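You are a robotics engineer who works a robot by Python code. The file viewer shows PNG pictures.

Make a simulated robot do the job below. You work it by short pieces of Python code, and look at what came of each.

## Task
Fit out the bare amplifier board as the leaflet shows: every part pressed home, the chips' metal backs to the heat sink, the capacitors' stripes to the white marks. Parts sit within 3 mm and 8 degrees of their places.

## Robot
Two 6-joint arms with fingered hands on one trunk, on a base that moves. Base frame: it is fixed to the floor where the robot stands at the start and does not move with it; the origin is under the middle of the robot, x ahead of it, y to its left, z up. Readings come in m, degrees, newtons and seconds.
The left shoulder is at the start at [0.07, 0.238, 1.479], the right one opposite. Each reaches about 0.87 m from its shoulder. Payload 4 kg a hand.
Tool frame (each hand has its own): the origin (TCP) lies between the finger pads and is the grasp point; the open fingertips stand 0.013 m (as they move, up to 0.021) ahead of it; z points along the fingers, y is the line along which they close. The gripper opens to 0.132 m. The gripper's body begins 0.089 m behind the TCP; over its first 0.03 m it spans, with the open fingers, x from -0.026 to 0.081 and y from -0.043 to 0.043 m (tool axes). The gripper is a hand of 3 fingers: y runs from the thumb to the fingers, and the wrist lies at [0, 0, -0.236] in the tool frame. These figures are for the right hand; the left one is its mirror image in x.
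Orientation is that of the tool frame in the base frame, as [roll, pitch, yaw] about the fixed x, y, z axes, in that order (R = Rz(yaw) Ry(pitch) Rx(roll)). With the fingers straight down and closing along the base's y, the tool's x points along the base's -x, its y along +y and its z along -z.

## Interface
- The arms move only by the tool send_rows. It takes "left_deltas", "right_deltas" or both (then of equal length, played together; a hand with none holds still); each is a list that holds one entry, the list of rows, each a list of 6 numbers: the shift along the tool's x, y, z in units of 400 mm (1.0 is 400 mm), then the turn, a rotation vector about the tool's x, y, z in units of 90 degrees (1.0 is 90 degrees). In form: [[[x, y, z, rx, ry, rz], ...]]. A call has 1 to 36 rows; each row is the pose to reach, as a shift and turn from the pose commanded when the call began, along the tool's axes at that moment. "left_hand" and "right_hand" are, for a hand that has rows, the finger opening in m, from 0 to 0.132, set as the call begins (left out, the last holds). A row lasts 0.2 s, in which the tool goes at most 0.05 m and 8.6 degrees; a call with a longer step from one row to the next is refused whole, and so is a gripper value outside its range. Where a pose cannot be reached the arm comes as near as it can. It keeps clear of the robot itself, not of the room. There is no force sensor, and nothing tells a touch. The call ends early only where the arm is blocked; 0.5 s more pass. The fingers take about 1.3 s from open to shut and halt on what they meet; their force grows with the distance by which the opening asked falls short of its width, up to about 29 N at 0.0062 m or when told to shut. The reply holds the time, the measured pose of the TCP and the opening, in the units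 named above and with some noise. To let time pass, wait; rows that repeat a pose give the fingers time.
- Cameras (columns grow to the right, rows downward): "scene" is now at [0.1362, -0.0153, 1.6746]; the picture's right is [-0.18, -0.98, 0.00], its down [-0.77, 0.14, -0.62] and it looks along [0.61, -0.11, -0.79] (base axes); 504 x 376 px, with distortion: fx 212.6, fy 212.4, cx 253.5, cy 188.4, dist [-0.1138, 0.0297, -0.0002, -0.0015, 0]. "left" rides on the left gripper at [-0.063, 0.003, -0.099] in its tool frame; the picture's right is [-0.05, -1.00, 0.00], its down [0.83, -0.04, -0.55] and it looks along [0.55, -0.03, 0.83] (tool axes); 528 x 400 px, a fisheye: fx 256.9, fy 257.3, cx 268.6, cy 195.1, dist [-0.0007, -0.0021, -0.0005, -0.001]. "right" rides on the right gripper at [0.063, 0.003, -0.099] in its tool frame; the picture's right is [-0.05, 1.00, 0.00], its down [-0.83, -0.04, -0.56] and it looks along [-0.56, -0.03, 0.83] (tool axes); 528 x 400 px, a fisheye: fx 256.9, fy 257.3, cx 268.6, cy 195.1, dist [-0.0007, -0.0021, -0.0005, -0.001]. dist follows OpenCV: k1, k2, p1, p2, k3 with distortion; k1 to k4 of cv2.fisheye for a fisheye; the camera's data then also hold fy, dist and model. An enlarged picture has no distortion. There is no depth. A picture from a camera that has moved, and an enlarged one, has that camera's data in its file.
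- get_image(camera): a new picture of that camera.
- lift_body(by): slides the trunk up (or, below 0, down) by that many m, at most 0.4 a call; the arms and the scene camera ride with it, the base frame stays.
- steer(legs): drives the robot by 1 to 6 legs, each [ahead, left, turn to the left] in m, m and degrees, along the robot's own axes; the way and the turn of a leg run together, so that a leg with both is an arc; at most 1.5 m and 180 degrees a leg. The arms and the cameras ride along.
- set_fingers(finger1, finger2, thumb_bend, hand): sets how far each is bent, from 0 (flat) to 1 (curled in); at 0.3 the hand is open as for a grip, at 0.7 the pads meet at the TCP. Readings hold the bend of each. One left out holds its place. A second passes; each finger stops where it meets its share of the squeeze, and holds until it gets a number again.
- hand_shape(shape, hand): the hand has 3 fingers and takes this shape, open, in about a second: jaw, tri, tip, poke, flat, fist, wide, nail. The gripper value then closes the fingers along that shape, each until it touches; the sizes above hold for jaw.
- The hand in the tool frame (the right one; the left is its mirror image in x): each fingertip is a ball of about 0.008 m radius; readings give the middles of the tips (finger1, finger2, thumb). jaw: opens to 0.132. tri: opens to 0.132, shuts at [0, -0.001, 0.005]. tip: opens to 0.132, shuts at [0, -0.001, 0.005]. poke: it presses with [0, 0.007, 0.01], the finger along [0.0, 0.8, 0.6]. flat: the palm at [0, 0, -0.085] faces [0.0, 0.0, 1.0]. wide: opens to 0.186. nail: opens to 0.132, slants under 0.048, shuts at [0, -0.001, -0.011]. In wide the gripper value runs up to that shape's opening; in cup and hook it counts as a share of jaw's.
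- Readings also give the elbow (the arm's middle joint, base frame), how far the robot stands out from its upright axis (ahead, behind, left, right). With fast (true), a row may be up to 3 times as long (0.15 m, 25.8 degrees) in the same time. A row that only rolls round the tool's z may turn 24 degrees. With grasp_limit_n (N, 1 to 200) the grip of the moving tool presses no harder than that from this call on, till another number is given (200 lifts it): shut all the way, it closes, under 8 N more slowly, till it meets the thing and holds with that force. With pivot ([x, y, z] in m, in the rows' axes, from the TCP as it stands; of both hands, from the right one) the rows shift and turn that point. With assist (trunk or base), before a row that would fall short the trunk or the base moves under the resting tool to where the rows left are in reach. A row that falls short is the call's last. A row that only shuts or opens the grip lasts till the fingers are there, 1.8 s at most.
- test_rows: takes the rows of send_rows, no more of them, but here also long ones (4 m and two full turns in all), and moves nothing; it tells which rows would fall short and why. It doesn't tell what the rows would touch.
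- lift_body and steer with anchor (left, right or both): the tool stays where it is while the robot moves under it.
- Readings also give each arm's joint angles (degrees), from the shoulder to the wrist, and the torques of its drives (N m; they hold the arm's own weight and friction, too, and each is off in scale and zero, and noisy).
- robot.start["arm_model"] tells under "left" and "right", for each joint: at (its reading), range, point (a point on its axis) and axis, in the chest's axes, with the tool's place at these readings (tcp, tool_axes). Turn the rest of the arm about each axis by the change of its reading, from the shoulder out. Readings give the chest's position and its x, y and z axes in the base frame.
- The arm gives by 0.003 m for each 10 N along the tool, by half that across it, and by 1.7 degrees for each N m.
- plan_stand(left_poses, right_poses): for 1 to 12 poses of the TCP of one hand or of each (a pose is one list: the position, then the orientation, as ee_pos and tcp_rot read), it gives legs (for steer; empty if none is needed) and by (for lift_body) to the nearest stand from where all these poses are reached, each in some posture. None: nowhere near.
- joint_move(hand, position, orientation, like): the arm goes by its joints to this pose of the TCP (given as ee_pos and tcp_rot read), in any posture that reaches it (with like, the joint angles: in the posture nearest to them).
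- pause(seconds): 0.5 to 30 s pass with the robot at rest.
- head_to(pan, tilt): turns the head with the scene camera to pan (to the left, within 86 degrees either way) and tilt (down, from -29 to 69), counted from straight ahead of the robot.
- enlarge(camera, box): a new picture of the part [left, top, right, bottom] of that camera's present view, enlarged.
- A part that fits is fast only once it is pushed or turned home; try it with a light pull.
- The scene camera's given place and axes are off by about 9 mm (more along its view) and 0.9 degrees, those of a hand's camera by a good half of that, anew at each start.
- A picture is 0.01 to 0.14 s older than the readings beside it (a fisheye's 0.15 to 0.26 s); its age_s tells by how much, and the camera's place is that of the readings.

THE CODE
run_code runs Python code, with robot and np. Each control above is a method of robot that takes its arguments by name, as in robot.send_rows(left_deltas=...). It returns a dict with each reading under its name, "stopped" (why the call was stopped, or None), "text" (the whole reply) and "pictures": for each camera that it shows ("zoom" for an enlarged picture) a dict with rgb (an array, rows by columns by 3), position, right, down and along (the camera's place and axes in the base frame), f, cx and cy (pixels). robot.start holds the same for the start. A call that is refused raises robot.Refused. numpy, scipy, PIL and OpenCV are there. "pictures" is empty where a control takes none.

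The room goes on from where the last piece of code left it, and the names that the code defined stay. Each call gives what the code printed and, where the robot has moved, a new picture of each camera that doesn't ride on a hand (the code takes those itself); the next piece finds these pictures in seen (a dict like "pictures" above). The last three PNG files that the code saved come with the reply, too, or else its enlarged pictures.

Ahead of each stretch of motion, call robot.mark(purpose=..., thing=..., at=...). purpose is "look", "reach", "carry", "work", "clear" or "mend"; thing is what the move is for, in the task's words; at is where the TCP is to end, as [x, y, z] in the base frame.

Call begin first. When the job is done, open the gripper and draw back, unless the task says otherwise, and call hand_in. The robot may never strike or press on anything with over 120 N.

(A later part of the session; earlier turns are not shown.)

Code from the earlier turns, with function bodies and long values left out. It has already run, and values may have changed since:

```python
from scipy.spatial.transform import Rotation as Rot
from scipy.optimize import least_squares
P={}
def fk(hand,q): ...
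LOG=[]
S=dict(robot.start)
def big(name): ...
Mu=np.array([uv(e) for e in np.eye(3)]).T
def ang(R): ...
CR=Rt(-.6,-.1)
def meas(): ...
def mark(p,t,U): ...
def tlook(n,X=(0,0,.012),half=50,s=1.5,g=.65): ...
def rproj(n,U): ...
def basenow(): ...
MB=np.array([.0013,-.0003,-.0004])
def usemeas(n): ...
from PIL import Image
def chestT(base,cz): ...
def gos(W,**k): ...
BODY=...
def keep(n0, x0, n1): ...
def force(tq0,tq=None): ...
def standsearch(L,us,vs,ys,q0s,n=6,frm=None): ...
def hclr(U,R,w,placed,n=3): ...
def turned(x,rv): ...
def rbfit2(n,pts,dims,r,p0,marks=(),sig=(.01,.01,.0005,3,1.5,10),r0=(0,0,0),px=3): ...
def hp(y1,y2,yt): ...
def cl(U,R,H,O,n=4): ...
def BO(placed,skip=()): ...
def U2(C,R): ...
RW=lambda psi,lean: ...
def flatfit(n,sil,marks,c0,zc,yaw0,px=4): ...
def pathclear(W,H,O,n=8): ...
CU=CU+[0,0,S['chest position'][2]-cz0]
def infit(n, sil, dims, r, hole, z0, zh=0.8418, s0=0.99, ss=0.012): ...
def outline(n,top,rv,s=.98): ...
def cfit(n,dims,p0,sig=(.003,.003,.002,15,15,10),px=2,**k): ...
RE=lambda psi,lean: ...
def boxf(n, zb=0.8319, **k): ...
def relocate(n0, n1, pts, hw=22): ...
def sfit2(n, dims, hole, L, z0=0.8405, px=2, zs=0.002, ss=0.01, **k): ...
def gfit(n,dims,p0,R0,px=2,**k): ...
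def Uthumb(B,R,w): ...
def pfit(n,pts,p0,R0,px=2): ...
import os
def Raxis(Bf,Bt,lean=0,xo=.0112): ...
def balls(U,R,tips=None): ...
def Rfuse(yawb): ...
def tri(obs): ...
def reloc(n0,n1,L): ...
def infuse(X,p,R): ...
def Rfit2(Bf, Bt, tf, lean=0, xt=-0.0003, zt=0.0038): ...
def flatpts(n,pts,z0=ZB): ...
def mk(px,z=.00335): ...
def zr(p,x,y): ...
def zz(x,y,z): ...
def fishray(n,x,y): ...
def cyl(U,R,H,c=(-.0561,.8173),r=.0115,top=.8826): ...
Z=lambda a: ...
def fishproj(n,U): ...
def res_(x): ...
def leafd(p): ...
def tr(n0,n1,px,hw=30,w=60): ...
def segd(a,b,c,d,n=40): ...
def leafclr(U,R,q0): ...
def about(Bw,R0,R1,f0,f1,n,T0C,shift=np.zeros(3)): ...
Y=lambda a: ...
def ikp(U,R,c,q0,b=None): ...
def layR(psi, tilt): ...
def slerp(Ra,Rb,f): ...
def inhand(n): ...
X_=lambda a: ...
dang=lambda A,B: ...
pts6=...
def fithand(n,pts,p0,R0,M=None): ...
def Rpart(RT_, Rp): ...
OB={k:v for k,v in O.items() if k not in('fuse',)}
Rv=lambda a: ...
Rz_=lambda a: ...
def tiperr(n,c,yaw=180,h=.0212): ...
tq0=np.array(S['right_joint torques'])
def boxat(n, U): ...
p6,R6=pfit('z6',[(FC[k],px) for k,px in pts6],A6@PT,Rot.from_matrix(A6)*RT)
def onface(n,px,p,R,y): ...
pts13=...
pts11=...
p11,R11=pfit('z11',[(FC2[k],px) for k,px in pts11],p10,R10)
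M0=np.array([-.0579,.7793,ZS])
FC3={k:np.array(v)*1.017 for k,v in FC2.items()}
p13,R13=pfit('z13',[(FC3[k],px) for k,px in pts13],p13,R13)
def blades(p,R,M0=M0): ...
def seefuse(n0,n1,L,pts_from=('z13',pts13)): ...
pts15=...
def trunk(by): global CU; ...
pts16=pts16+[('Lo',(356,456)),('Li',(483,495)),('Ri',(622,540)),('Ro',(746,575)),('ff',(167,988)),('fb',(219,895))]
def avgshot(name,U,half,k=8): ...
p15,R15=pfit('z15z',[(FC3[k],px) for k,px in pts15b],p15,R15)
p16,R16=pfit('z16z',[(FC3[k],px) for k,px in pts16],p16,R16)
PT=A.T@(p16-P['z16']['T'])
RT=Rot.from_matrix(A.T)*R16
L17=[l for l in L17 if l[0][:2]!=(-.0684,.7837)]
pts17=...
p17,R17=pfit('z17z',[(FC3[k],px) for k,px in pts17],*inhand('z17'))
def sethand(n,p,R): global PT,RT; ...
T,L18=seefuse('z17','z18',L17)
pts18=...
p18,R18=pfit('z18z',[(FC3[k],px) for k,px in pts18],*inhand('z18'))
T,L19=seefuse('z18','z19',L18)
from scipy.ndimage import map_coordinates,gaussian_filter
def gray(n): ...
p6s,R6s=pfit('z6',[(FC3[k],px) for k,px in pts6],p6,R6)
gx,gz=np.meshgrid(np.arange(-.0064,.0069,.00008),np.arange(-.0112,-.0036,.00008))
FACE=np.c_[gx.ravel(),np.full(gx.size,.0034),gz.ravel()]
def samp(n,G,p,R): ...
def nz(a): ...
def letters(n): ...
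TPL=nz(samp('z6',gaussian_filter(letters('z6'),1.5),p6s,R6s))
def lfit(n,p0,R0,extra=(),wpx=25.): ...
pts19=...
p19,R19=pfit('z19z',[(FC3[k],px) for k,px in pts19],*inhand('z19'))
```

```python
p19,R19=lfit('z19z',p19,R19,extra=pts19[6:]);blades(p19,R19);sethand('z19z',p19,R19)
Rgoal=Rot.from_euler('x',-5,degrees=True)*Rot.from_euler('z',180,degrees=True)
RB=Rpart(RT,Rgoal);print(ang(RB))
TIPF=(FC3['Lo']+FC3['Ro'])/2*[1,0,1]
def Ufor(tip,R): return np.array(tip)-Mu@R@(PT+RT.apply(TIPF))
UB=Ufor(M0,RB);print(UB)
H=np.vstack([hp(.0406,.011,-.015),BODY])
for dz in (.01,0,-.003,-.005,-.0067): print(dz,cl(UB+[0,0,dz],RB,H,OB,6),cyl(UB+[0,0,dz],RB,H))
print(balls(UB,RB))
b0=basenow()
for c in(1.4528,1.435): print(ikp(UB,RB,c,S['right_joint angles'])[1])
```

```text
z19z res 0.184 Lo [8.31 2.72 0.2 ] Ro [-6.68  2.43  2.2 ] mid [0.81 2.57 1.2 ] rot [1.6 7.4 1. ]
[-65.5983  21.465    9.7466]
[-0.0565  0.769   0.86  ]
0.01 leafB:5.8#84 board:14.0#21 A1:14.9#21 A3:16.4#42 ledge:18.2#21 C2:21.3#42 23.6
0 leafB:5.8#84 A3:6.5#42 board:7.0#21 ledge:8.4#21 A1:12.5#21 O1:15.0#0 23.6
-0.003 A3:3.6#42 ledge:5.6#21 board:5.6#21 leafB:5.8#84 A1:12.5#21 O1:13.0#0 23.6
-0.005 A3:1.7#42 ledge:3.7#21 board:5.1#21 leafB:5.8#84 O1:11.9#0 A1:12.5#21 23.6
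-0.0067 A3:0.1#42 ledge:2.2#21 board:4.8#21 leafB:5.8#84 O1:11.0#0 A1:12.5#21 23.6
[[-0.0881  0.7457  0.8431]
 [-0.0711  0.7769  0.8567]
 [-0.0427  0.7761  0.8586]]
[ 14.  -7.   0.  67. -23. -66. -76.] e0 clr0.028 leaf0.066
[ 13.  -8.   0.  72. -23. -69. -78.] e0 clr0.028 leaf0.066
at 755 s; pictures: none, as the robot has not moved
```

```python
Rgoal=Rot.from_euler('y',2.5,degrees=True)*Rot.from_euler('x',-4.5,degrees=True)*Rot.from_euler('z',180,degrees=True)
RB=Rpart(RT,Rgoal);UB=Ufor(M0,RB);print(ang(RB),UB,cl(UB,RB,H,OB,3))
Rm=meas()[1];Rcmd=RB@Rm.T@CR
OFF=np.array([.0022,-.0073,.0033])
mark('mend','red fuse',UB)
gos([(CU+[0,0,.004],CR),(UB+[0,0,.013]-OFF,Rcmd)],n=5,hold=1,blend=.003)
tlook('z20',X=(0,0,.016),half=55,s=2);usemeas('z20');P['z20']['T']=meas()[0]+MB+[.0006,-.0013,.0003]
print(P['z20']['T'],S['chest position'])
trunk(-.008)
tlook('z21',X=(0,0,.016),half=55,s=2);usemeas('z21')
T,L21=reloc('z19','z21',L19)
T20,_=reloc('z21','z20',L21)
tlook('z21z',X=(0,0,.011),half=33,s=2,g=.6);usemeas('z21z');P['z21z']['T']=T.copy();P['z21z']['CR']=P['z21']['CR']
p21,R21=lfit('z21z',*inhand('z21z'));blades(p21,R21);os.remove('z20.png')
```

```text
[-66.0838  20.4868  12.2242] [-0.0558  0.7689  0.8598] A3:6.9#42 board:7.5#21 ledge:9.4#21
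cmd [-0.058   0.7762  0.8695] meas-cmd mm [-0.5 -7.9  2.1] ang [-66.29  20.59  12.1 ] w 0.0434 q [12.3, -6.8, 0.0, 72.4, -20.6, -66.7, -77.2] t 756.3
[-0.0565  0.7667  0.8715] [0.1707, 0.0305, 1.4528]
chest 1.4528 -> 1.4486 cmd [-0.058   0.7762  0.8615] meas-cmd mm [-0.1 -6.3  2.4] ang [-66.2   20.66  12.24] w 0.0434 q [12.4, -6.7, 0.0, 71.6, -20.6, -65.9, -76.9] t 757.2
8 marks [(np.int64(739), np.int64(550)), (np.int64(880), np.int64(315)), (np.int64(520), np.int64(183)), (np.int64(423), np.int64(319)), (np.int64(792), np.int64(447)), (np.int64(373), np.int64(453)), (np.int64(181), np.int64(195)), (np.int64(120), np.int64(251))]
z21 TCP in board frame [-0.0557  0.7681  0.8638] minus reading [ 1.1 -1.5  0.3] minus cmd [ 2.2 -8.1  2.3] rms 1.7
1 marks [(np.int64(888), np.int64(276))]
z20 TCP in board frame [-0.0545  0.7652  0.8708] minus reading [ 2.7 -2.8 -0.4] minus cmd [  3.5 -11.    1.3] rms 0.1
z21z res 0.19 Lo [ 7.77 -1.07  3.82] Ro [-7.33 -0.88  4.38] mid [ 0.22 -0.97  4.1 ] rot [-4.9  2.  -0.6]
at 757 s; pictures: scene, z21.png, z21z.png
```

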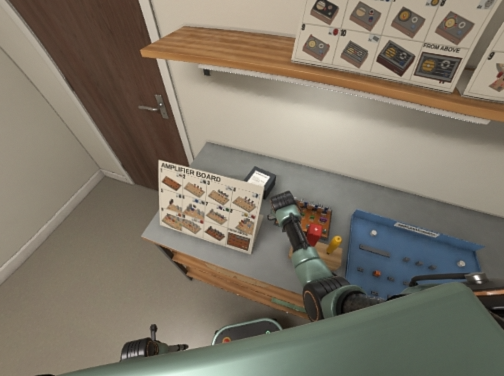

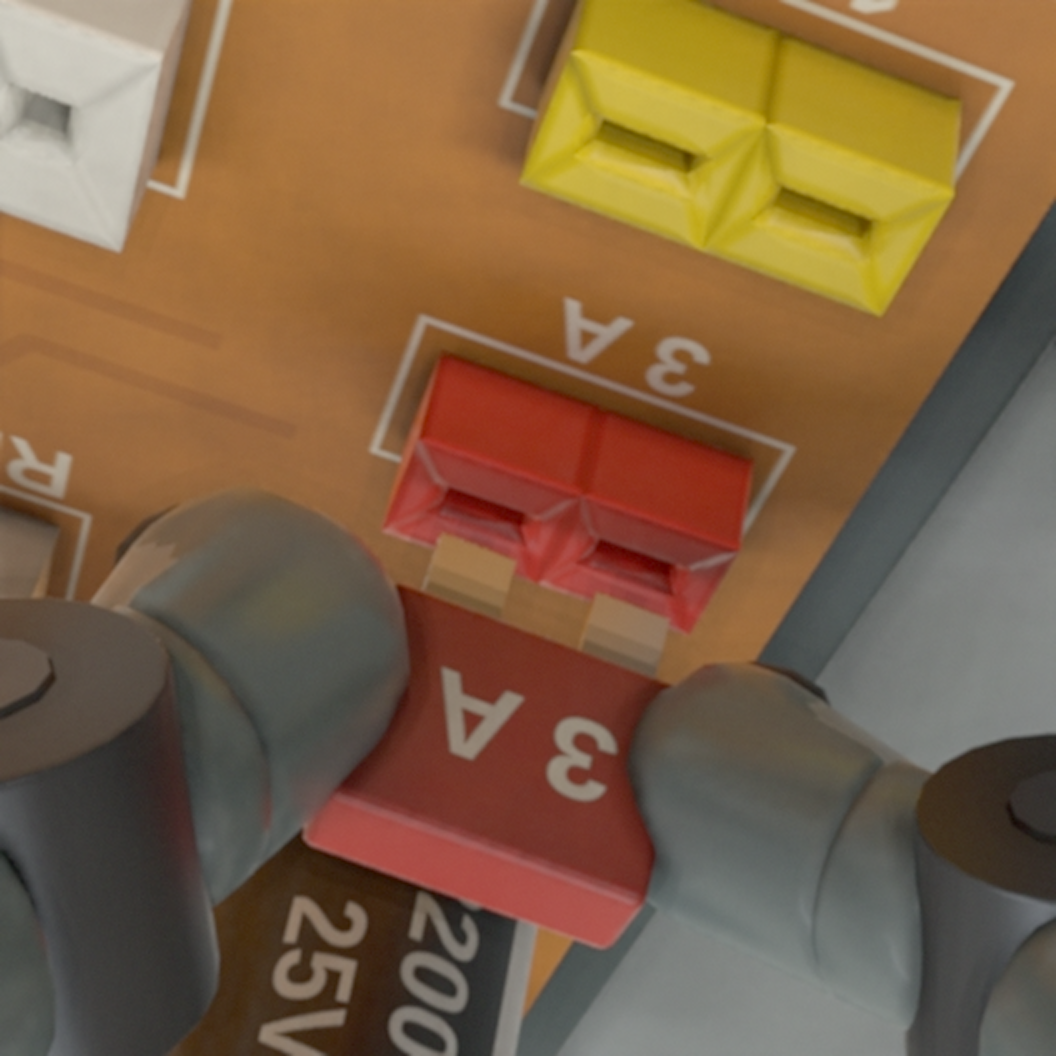

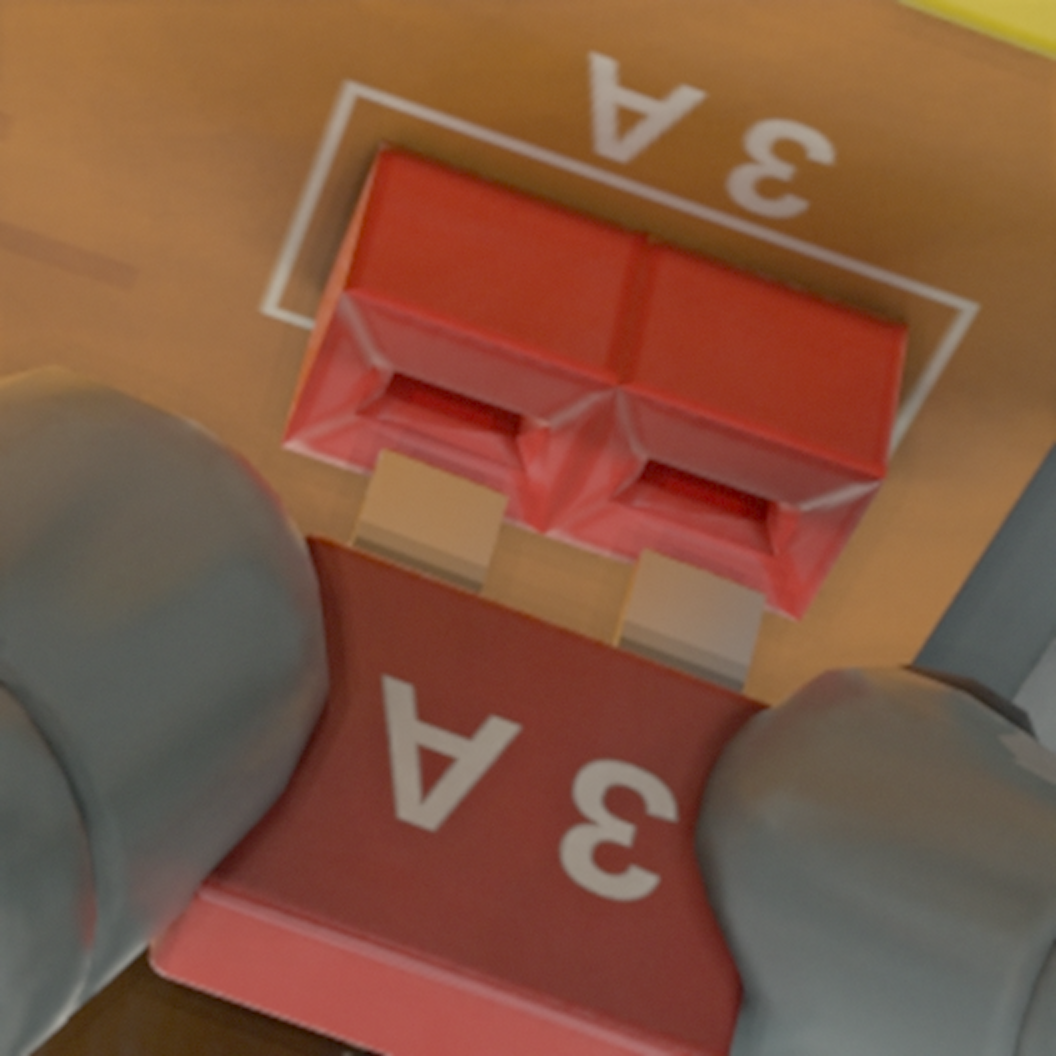

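```python
ex=[('Lo',(381,449)),('Li',(506,495)),('Ri',(643,549)),('Ro',(766,592)),('ff',(142,966)),('fb',(202,885))]
p21,R21=lfit('z21z',p21,R21,extra=ex,wpx=50);e=blades(p21,R21);sethand('z21z',p21,R21)
gos([CU+[-.0002,.0008,0]],n=2,hold=1)
T,L22=seefuse('z21','z22',L21);blades(*inhand('z22'));print(S['chest position'])
trunk(-.0015)
T,L23=seefuse('z22','z23',L22);blades(*inhand('z23'))
p23,R23=lfit('z23z',*inhand('z23z'));blades(p23,R23)
os.remove('z22z.png')
```

```text
z21z res 0.193 Lo [ 7.59 -0.83  3.62] Ro [-7.51 -0.83  4.32] mid [ 0.04 -0.83  3.97] rot [-5.   2.4  0.1]
cmd [-0.0582  0.777   0.8615] meas-cmd mm [-1.7 -5.7  1.4] ang [-66.25  20.62  12.27] w 0.0434 q [12.7, -6.6, 0.0, 71.2, -20.5, -65.8, -76.9] t 757.8
8 marks [(np.int64(728), np.int64(539)), (np.int64(868), np.int64(301)), (np.int64(505), np.int64(167)), (np.int64(410), np.int64(306)), (np.int64(781), np.int64(435)), (np.int64(360), np.int64(442)), (np.int64(166), np.int64(181)), (np.int64(104), np.int64(237))]
z22 TCP in board frame [-0.0568  0.7689  0.8637] minus reading [ 1.8 -2.1  1.1] minus cmd [ 1.4 -8.1  2.2] rms 1.8
Lo [ 6.56 -0.05  3.47] Ro [-8.54 -0.04  4.18] mid [-0.99 -0.05  3.82] rot [-5.   2.5  0.1]
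[0.1709, 0.0276, 1.4486]
chest 1.4486 -> 1.4486 cmd [-0.0582  0.777   0.86  ] meas-cmd mm [-0.1 -6.9  1.4] ang [-66.27  20.64  12.23] w 0.0434 q [12.8, -6.5, 0.0, 70.7, -20.5, -65.5, -76.8] t 758.5
8 marks [(np.int64(740), np.int64(556)), (np.int64(884), np.int64(318)), (np.int64(519), np.int64(184)), (np.int64(421), np.int64(321)), (np.int64(794), np.int64(451)), (np.int64(370), np.int64(457)), (np.int64(176), np.int64(196)), (np.int64(114), np.int64(253))]
z23 TCP in board frame [-0.0559  0.7692  0.8623] minus reading [ 1.1 -0.6  1.3] minus cmd [ 2.3 -7.8  2.3] rms 1.9
Lo [7.44 0.31 2.15] Ro [-7.66  0.32  2.85] mid [-0.11  0.31  2.5 ] rot [-5.   2.5  0.1]
z23z res 0.189 Lo [7.61 0.11 2.32] Ro [-7.5   0.31  2.89] mid [0.06 0.21 2.6 ] rot [-4.9  2.  -0.7]
at 758 s; pictures: scene, z22.png, z23.png, z23z.png
```

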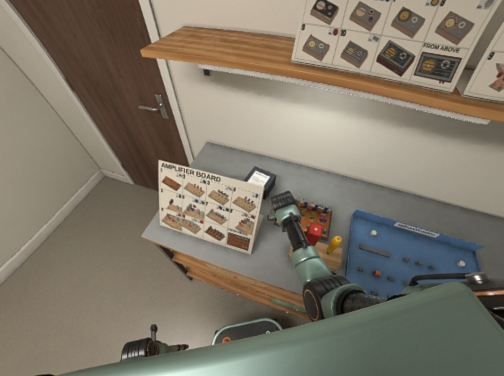

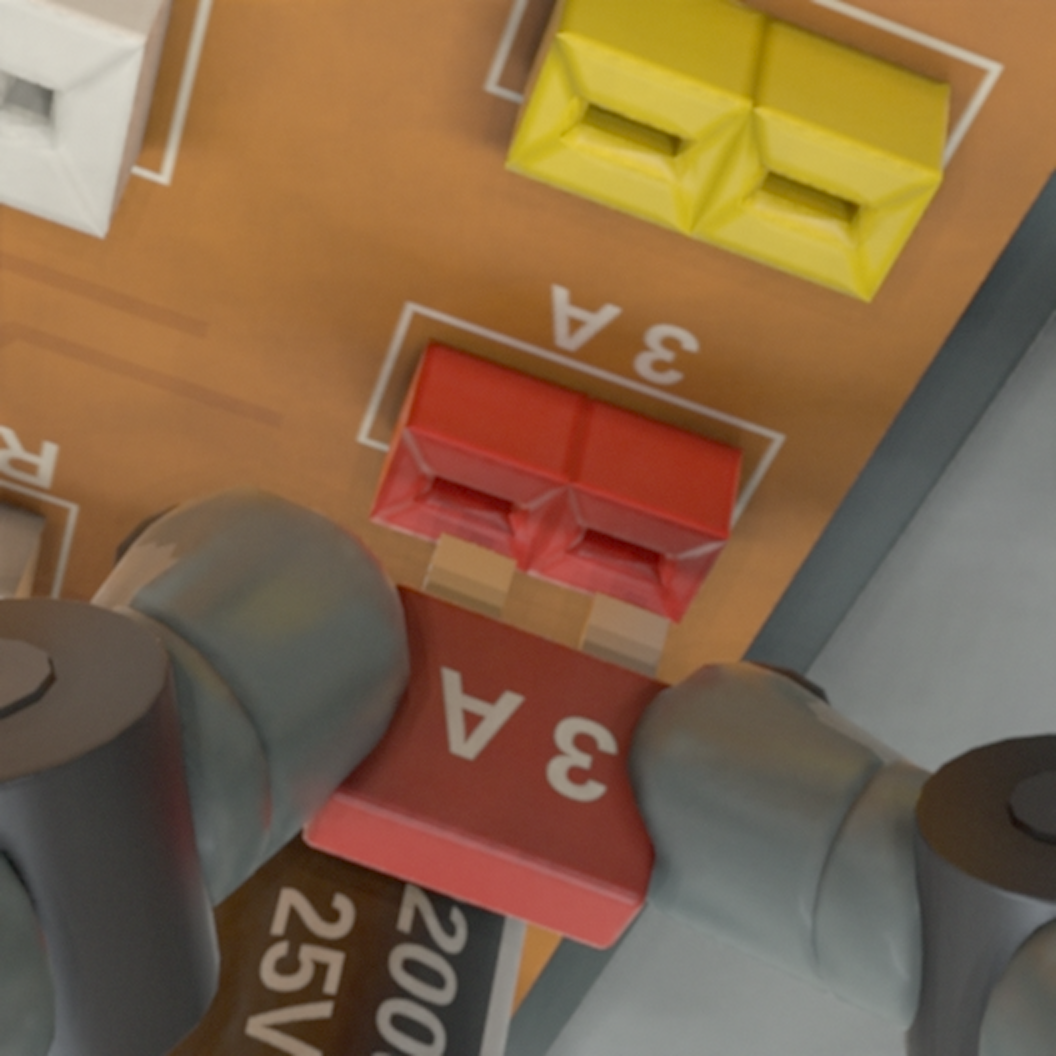

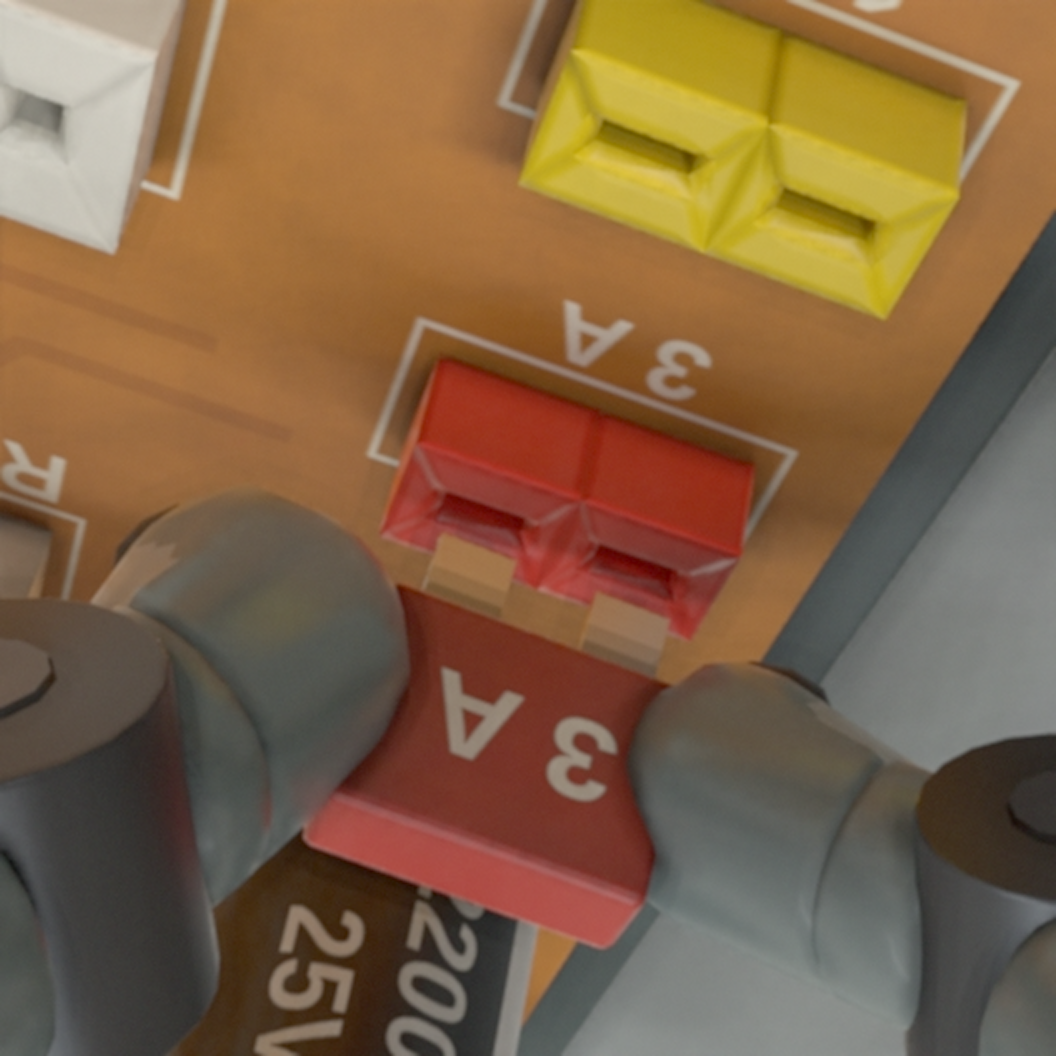

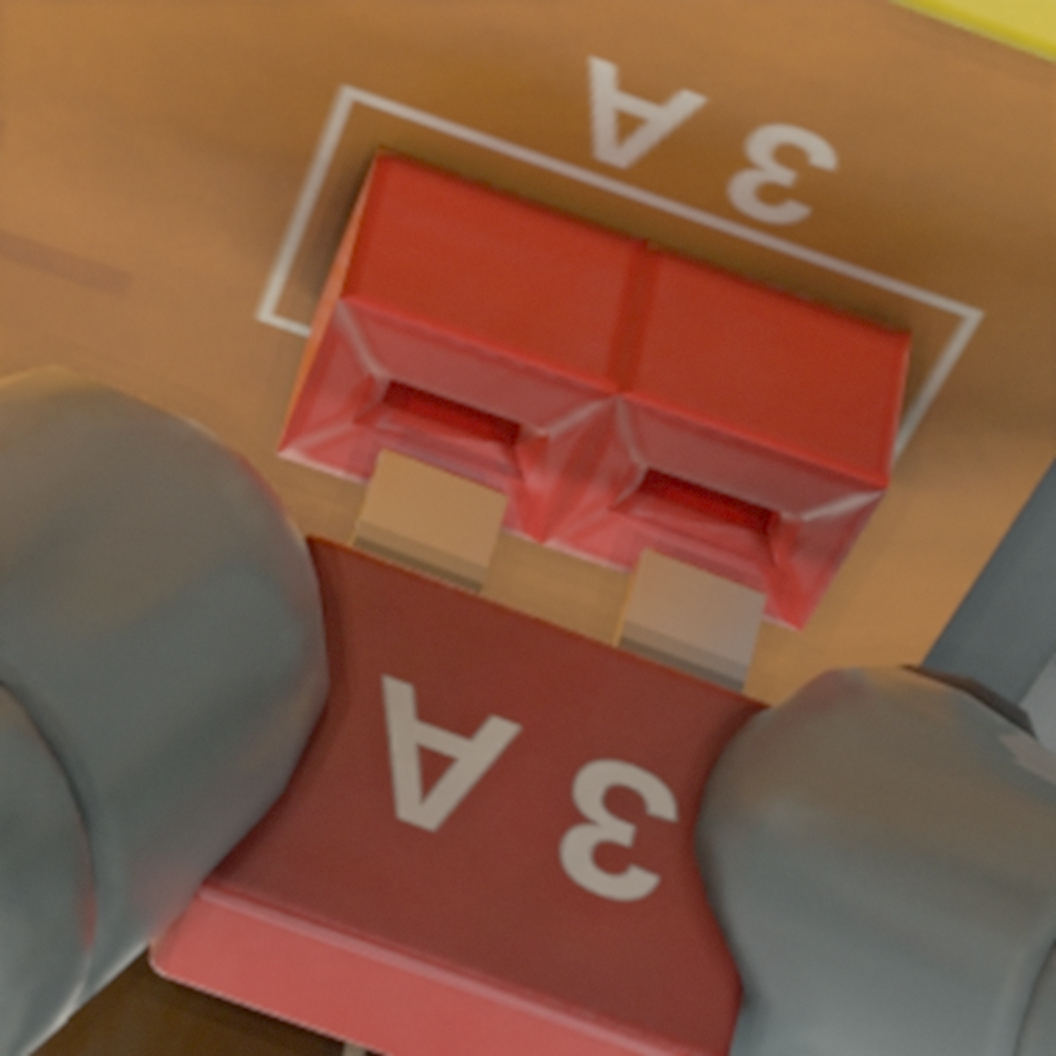

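```python
tq0=np.array(S['right_joint torques'])
gos([CU+[0,-.0001,-.004]],n=5,hold=2)
T,L24=seefuse('z23','z24',L23);blades(*inhand('z24'))
p24,R24=lfit('z24z',*inhand('z24z'));blades(p24,R24);print(S['right_fingertips'],force(tq0))
```

```text
cmd [-0.0582  0.7769  0.856 ] meas-cmd mm [-0.6 -5.8  2.1] ang [-66.22  20.71  12.25] w 0.0434 q [13.0, -6.6, 0.0, 69.8, -20.7, -64.8, -76.4] t 759.9
8 marks [(np.int64(720), np.int64(604)), (np.int64(865), np.int64(368)), (np.int64(491), np.int64(232)), (np.int64(395), np.int64(365)), (np.int64(776), np.int64(496)), (np.int64(345), np.int64(500)), (np.int64(144), np.int64(239)), (np.int64(79), np.int64(300))]
z24 TCP in board frame [-0.0567  0.7692  0.858 ] minus reading [ 0.7 -1.6  0.3] minus cmd [ 1.4 -7.6  2. ] rms 1.9
Lo [ 6.63  0.34 -2.17] Ro [-8.47  0.35 -1.48] mid [-0.92  0.35 -1.82] rot [-4.9  2.4  0.1]
z24z res 0.167 Lo [ 7.52 -0.86 -0.73] Ro [-7.59 -0.73 -0.65] mid [-0.03 -0.8  -0.69] rot [-9.4  0.1 -0.4]
[[0.0124, 0.0406, 0.005], [-0.0117, 0.0111, 0.0051], [0.0, -0.0148, 0.0047]] [-0.5 -1.9  0.9]
at 760 s; pictures: scene, z24.png, z24z.png
```

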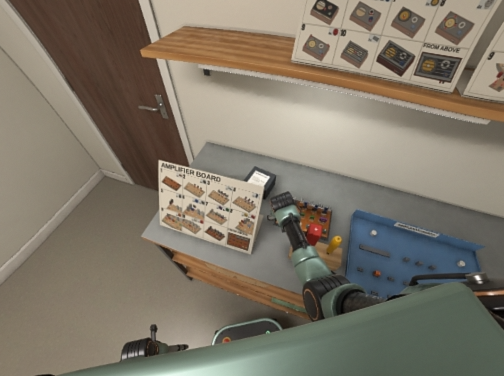

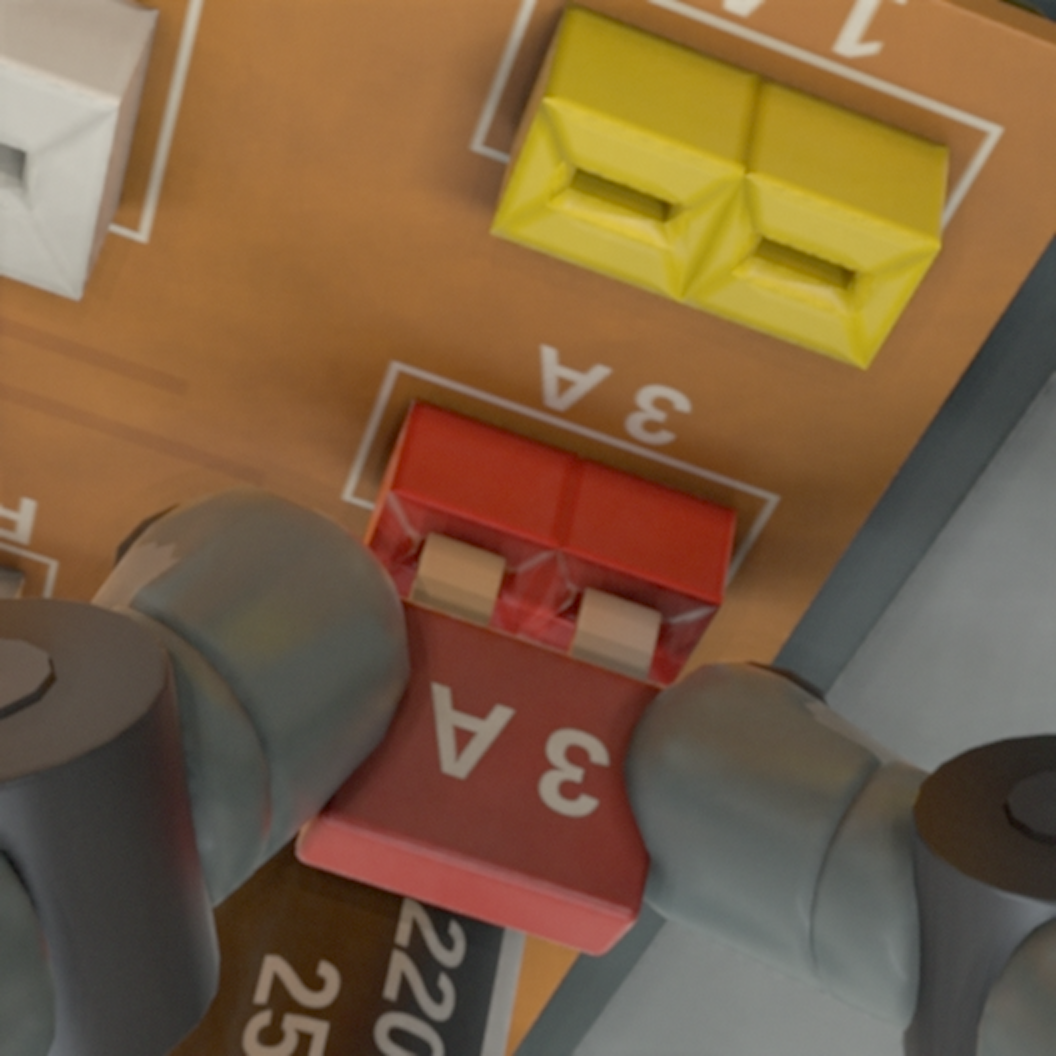

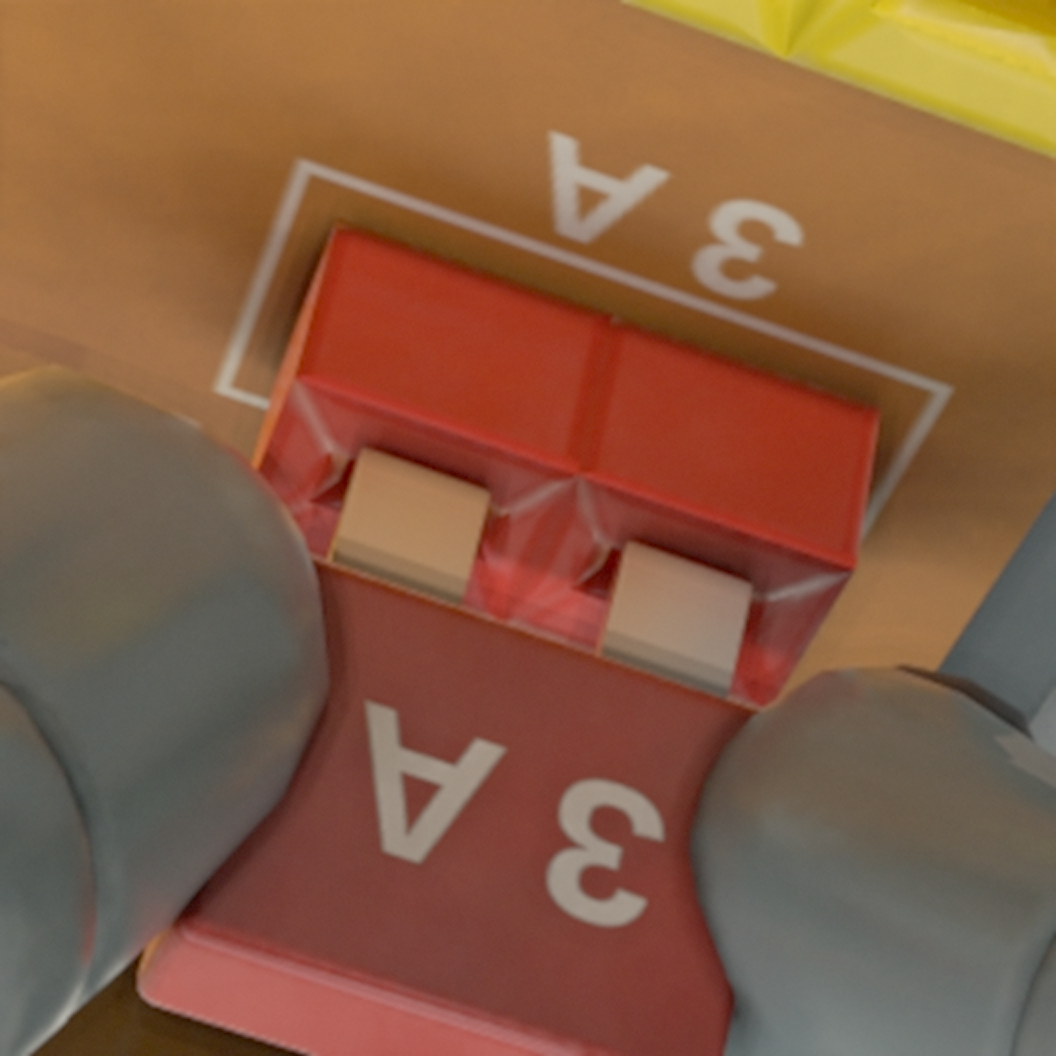

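```python
def lockmove(d,pt=None):
    # shift the tool point pt by d (table frame) with shoulder and elbow only; gives the TCP's shift and turn
    pt=np.zeros(3) if pt is None else pt
    q=np.array(S['right_joint angles'],float);o,A=chestT(basenow(),S['chest position'][2]);p0,R0,_=fk('right',q)
    def f(x):
        q1=q.copy();q1[[0,1,3]]+=x;p,R,_=fk('right',q1);return p,R
    s=least_squares(lambda x:(A@((f(x)[0]+f(x)[1]@pt)-(p0+R0@pt))-d)*1000,np.zeros(3));p,R=f(s.x)
    return A@(p-p0),Mu.T@A@R@R0.T@A.T@Mu,s.x
def lgo(d,n=3,hold=2,pt=None):
    dU,dR,dq=lockmove(np.array(d,float),pt);q0=np.array(S['right_joint angles'])
    gos([(CU+dU,dR@CR)],n=n,hold=hold);print('planned dq',dq.round(2),'got',(np.array(S['right_joint angles'])-q0).round(1))
print(infuse(balls(T,P['z24']['CR']),p24,R24))
print(lockmove(np.array([0,0,.0025]))[0::2])
```

```text
[[ 30.8  32.  -27. ]
 [ 13.4   3.5  -8.8]
 [-15.    4.3  -8.2]]
(array([ 0.    , -0.    ,  0.0025]), array([-0.4428, -0.0496,  0.9352]))
at 760 s; pictures: none, as the robot has not moved
```

```python
T0=T.copy()
lgo([0,0,.0032],n=2,hold=2)
T,L25=seefuse('z24','z25',L24);print('moved',((T-T0)*1000).round(2))
p25,R25=lfit('z25z',p24+T-T0-[0,0,.0008],R24);blades(p25,R25);print(S['right_fingertips'],force(tq0),infuse(balls(T,P['z25']['CR']),p25,R25))
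```

```text
cmd [-0.0582  0.7769  0.8592] meas-cmd mm [ 0.3 -6.1  2. ] ang [-66.41  20.54  12.79] w 0.0434 q [12.2, -6.4, 0.0, 71.5, -20.0, -65.0, -76.8] t 760.8
planned dq [-0.56 -0.06  1.19] got [-0.8  0.2  0.   1.7  0.7 -0.2 -0.4]
8 marks [(np.int64(738), np.int64(568)), (np.int64(880), np.int64(334)), (np.int64(514), np.int64(203)), (np.int64(416), np.int64(336)), (np.int64(790), np.int64(463)), (np.int64(365), np.int64(470)), (np.int64(170), np.int64(213)), (np.int64(108), np.int64(273))]
z25 TCP in board frame [-0.0557  0.7687  0.8615] minus reading [ 0.9 -1.8  0.7] minus cmd [ 2.5 -8.2  2.4] rms 1.7
moved [ 1.03 -0.57  3.53]
z25z res 0.163 Lo [ 8.46 -1.6   2.65] Ro [-6.65 -1.33  2.79] mid [ 0.9  -1.47  2.72] rot [-10.1   0.4  -1. ]
[[0.0124, 0.0406, 0.005], [-0.0117, 0.0111, 0.0051], [0.0, -0.0148, 0.0047]] [-0.5 -0.5 -0.5] [[ 30.6  32.1 -27.1]
 [ 13.4   3.7  -8.6]
 [-15.    4.2  -8.1]]
at 761 s; pictures: scene, z25.png, z25z.png
```

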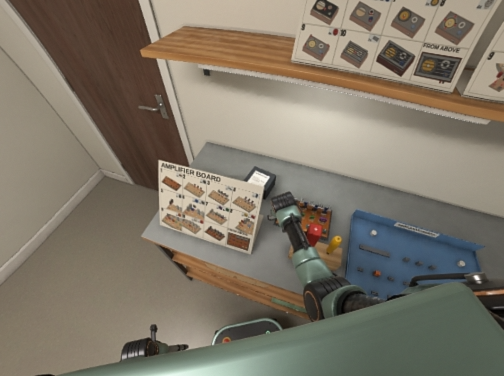

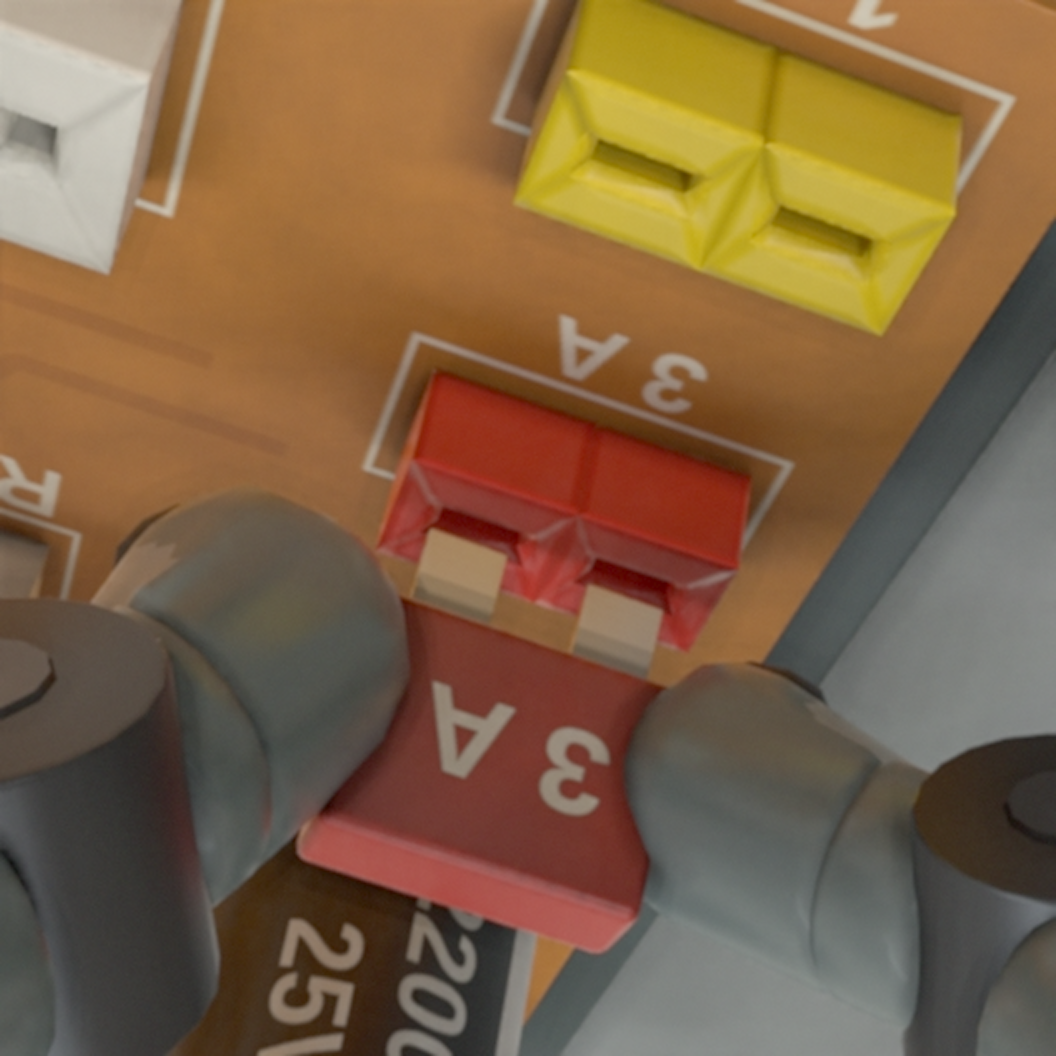

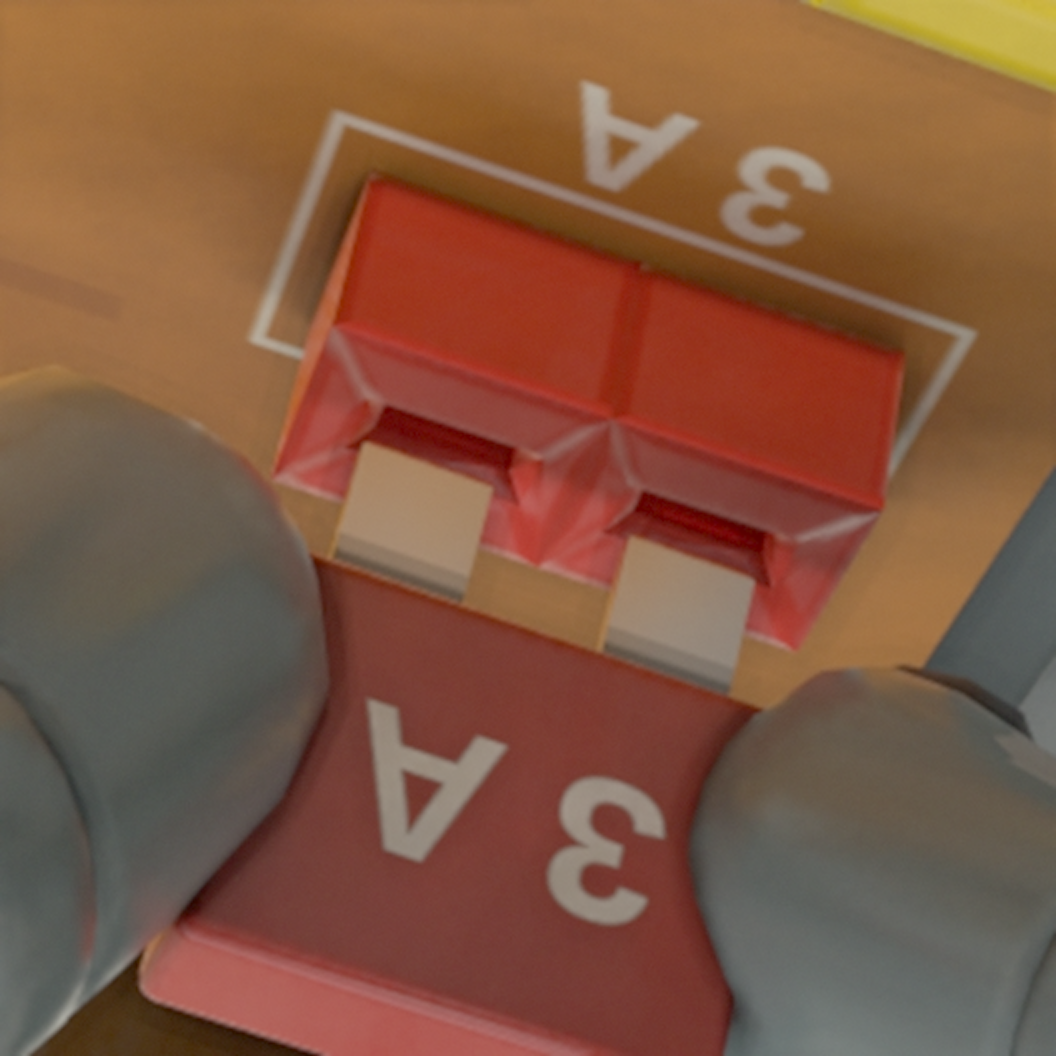

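```python
for l in LOG[-12:]: print(l['clock'],l['chest position'],l['robot x, y, heading'],l['right_joint angles'],np.round(l['right_joint torques'],2))
o,A=chestT(basenow(),S['chest position'][2])
qa=np.array(LOG[-2]['right_joint angles'],float);qb=np.array(LOG[-1]['right_joint angles'],float)
pa,Ra,_=fk('right',qa);pb,Rb,_=fk('right',qb)
print(A@(pb-pa)*1000,np.degrees(A@Rot.from_matrix(Rb@Ra.T).as_rotvec()))
dU,dR,dq=lockmove(np.array([0,0,.0032]));print(np.degrees(Mu@Rot.from_matrix(dR).as_rotvec()),dq)
print(np.degrees(Mu@Rot.from_matrix(P['z25']['CR']@P['z24']['CR'].T).as_rotvec()))
J=[]
for i in range(7):
    d=np.zeros(7);d[i]=.1;p,R,_=fk('right',qb+d);print(i+1,(A@(p-pb)*1e4).round(2),(np.degrees(A@Rot.from_matrix(R@Rb.T).as_rotvec())*10).round(2))
```

```text
750.1 [0.1706, 0.0302, 1.4528] [0.1713, 0.0268, 44.9] [7.5, -5.9, 0.0, 74.4, -19.6, -55.9, -75.8] [ 7.37 -1.35  0.25  5.85 -0.11  0.44  0.03]
751.0 [0.1707, 0.0302, 1.4528] [0.1713, 0.0268, 44.9] [7.5, -6.0, 0.0, 74.0, -19.8, -55.6, -75.6] [ 7.18 -1.74  0.29  5.71 -0.1   0.48  0.03]
752.0 [0.1705, 0.0301, 1.4528] [0.1713, 0.0268, 44.9] [7.4, -6.0, 0.0, 74.8, -19.7, -56.2, -75.9] [ 7.41 -1.89  0.25  5.65 -0.24  0.54  0.08]
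752.8 [0.1706, 0.0302, 1.4528] [0.1713, 0.0268, 44.9] [7.4, -6.1, 0.0, 74.5, -19.8, -56.0, -75.8] [ 7.13 -1.74  0.27  6.01 -0.11  0.47  0.03]
753.7 [0.1706, 0.0302, 1.4528] [0.1713, 0.0268, 44.9] [7.2, -6.0, 0.0, 74.6, -19.7, -55.8, -75.8] [ 6.63 -0.82  0.23  6.   -0.07  0.35  0.01]
754.8 [0.1706, 0.0302, 1.4528] [0.1713, 0.0268, 44.9] [7.5, -5.7, 0.0, 74.5, -19.3, -56.0, -75.9] [ 6.96 -1.46  0.26  5.83 -0.17  0.5   0.04]
756.3 [0.1707, 0.0305, 1.4528] [0.1713, 0.0268, 44.9] [12.3, -6.8, 0.0, 72.4, -20.6, -66.7, -77.2] [ 7.55 -1.12  0.23  6.   -0.07  0.44  0.02]
757.2 [0.1707, 0.0275, 1.4486] [0.1713, 0.0268, 44.9] [12.4, -6.7, 0.0, 71.6, -20.6, -65.9, -76.9] [ 8.28 -2.07  0.25  5.56 -0.27  0.43  0.08]
757.8 [0.1709, 0.0276, 1.4486] [0.1713, 0.0268, 44.9] [12.7, -6.6, 0.0, 71.2, -20.5, -65.8, -76.9] [ 7.9  -1.04  0.28  5.74 -0.13  0.3   0.03]
758.5 [0.1709, 0.0275, 1.4486] [0.1713, 0.0268, 44.9] [12.8, -6.5, 0.0, 70.7, -20.5, -65.5, -76.8] [ 8.21 -1.11  0.23  5.92 -0.15  0.36  0.05]
759.9 [0.1709, 0.0277, 1.4486] [0.1713, 0.0268, 44.9] [13.0, -6.6, 0.0, 69.8, -20.7, -64.8, -76.4] [ 7.77 -2.08  0.29  5.84 -0.12  0.26  0.03]
760.8 [0.1708, 0.0276, 1.4486] [0.1713, 0.0268, 44.9] [12.2, -6.4, 0.0, 71.5, -20.0, -65.0, -76.8] [ 7.82 -1.66  0.25  5.61 -0.17  0.34  0.03]
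[ 1.3304 -0.2811  3.7166] [0.3103 0.6371 0.0099]
[ 0.4787  0.3758 -0.1122] [-0.5352 -0.0617  1.1446]
[ 0.1391  0.5477 -0.0909]
1 [-5.09  8.84  8.51] [0.87 0.5  0.  ]
2 [10.22  5.88 -0.02] [ 0.49 -0.85 -0.21]
3 [0. 0. 0.] [ 0. -0.  0.]
4 [-1.85  4.46  6.75] [ 0.85  0.52 -0.11]
5 [-3.03 -2.   -0.88] [-0.53  0.84 -0.11]
6 [-2.41  3.09  1.29] [0.81 0.54 0.24]
7 [ 0. -0. -0.] [ 0.01  0.39 -0.92]
at 761 s; pictures: none, as the robot has not moved
```

```python
ex=[('Lo',(365,441)),('Li',(493,486)),('Ri',(630,536)),('Ro',(755,580)),('ff',(130,990)),('fb',(178,922))]
p25,R25=lfit('z25z',p25,R25,extra=ex,wpx=50);e=blades(p25,R25);sethand('z25z',p25,R25)
d=np.array([-.0001,.0008,.0006])-e+[.0003,-.0001,0];print(d)
gos([CU+d*[1,1,.3],CU+d],n=4,hold=2,blend=.0005)
T,L26=seefuse('z25','z26',L25);blades(*inhand('z26z'))
p26,R26=lfit('z26z',*inhand('z26z'));blades(p26,R26)
```

```text
z25z res 0.167 Lo [ 8.27 -1.4   2.35] Ro [-6.85 -1.31  2.64] mid [ 0.71 -1.36  2.5 ] rot [-10.8   0.9  -0.2]
[-0.0005  0.0021 -0.0019]
cmd [-0.0587  0.7789  0.8573] meas-cmd mm [ 0.9 -7.7  3.3] ang [-66.27  20.51  12.96] w 0.0434 q [12.5, -6.3, 0.0, 70.9, -19.9, -64.8, -76.7] t 762.1
8 marks [(np.int64(746), np.int64(566)), (np.int64(892), np.int64(329)), (np.int64(521), np.int64(196)), (np.int64(421), np.int64(332)), (np.int64(799), np.int64(460)), (np.int64(369), np.int64(467)), (np.int64(172), np.int64(207)), (np.int64(110), np.int64(267))]
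z26 TCP in board frame [-0.0555  0.77    0.8607] minus reading [ 0.9 -0.9  0.5] minus cmd [ 3.1 -8.9  3.4] rms 1.7
Lo [ 8.37 -0.05  1.48] Ro [-6.75  0.    1.79] mid [ 0.81 -0.02  1.63] rot [-10.8   1.   -0. ]
z26z res 0.166 Lo [ 8.56 -0.23  1.77] Ro [-6.55 -0.01  1.95] mid [ 1.   -0.12  1.86] rot [-10.    0.5  -0.8]
at 762 s; pictures: scene, z26.png, z26z.png
```

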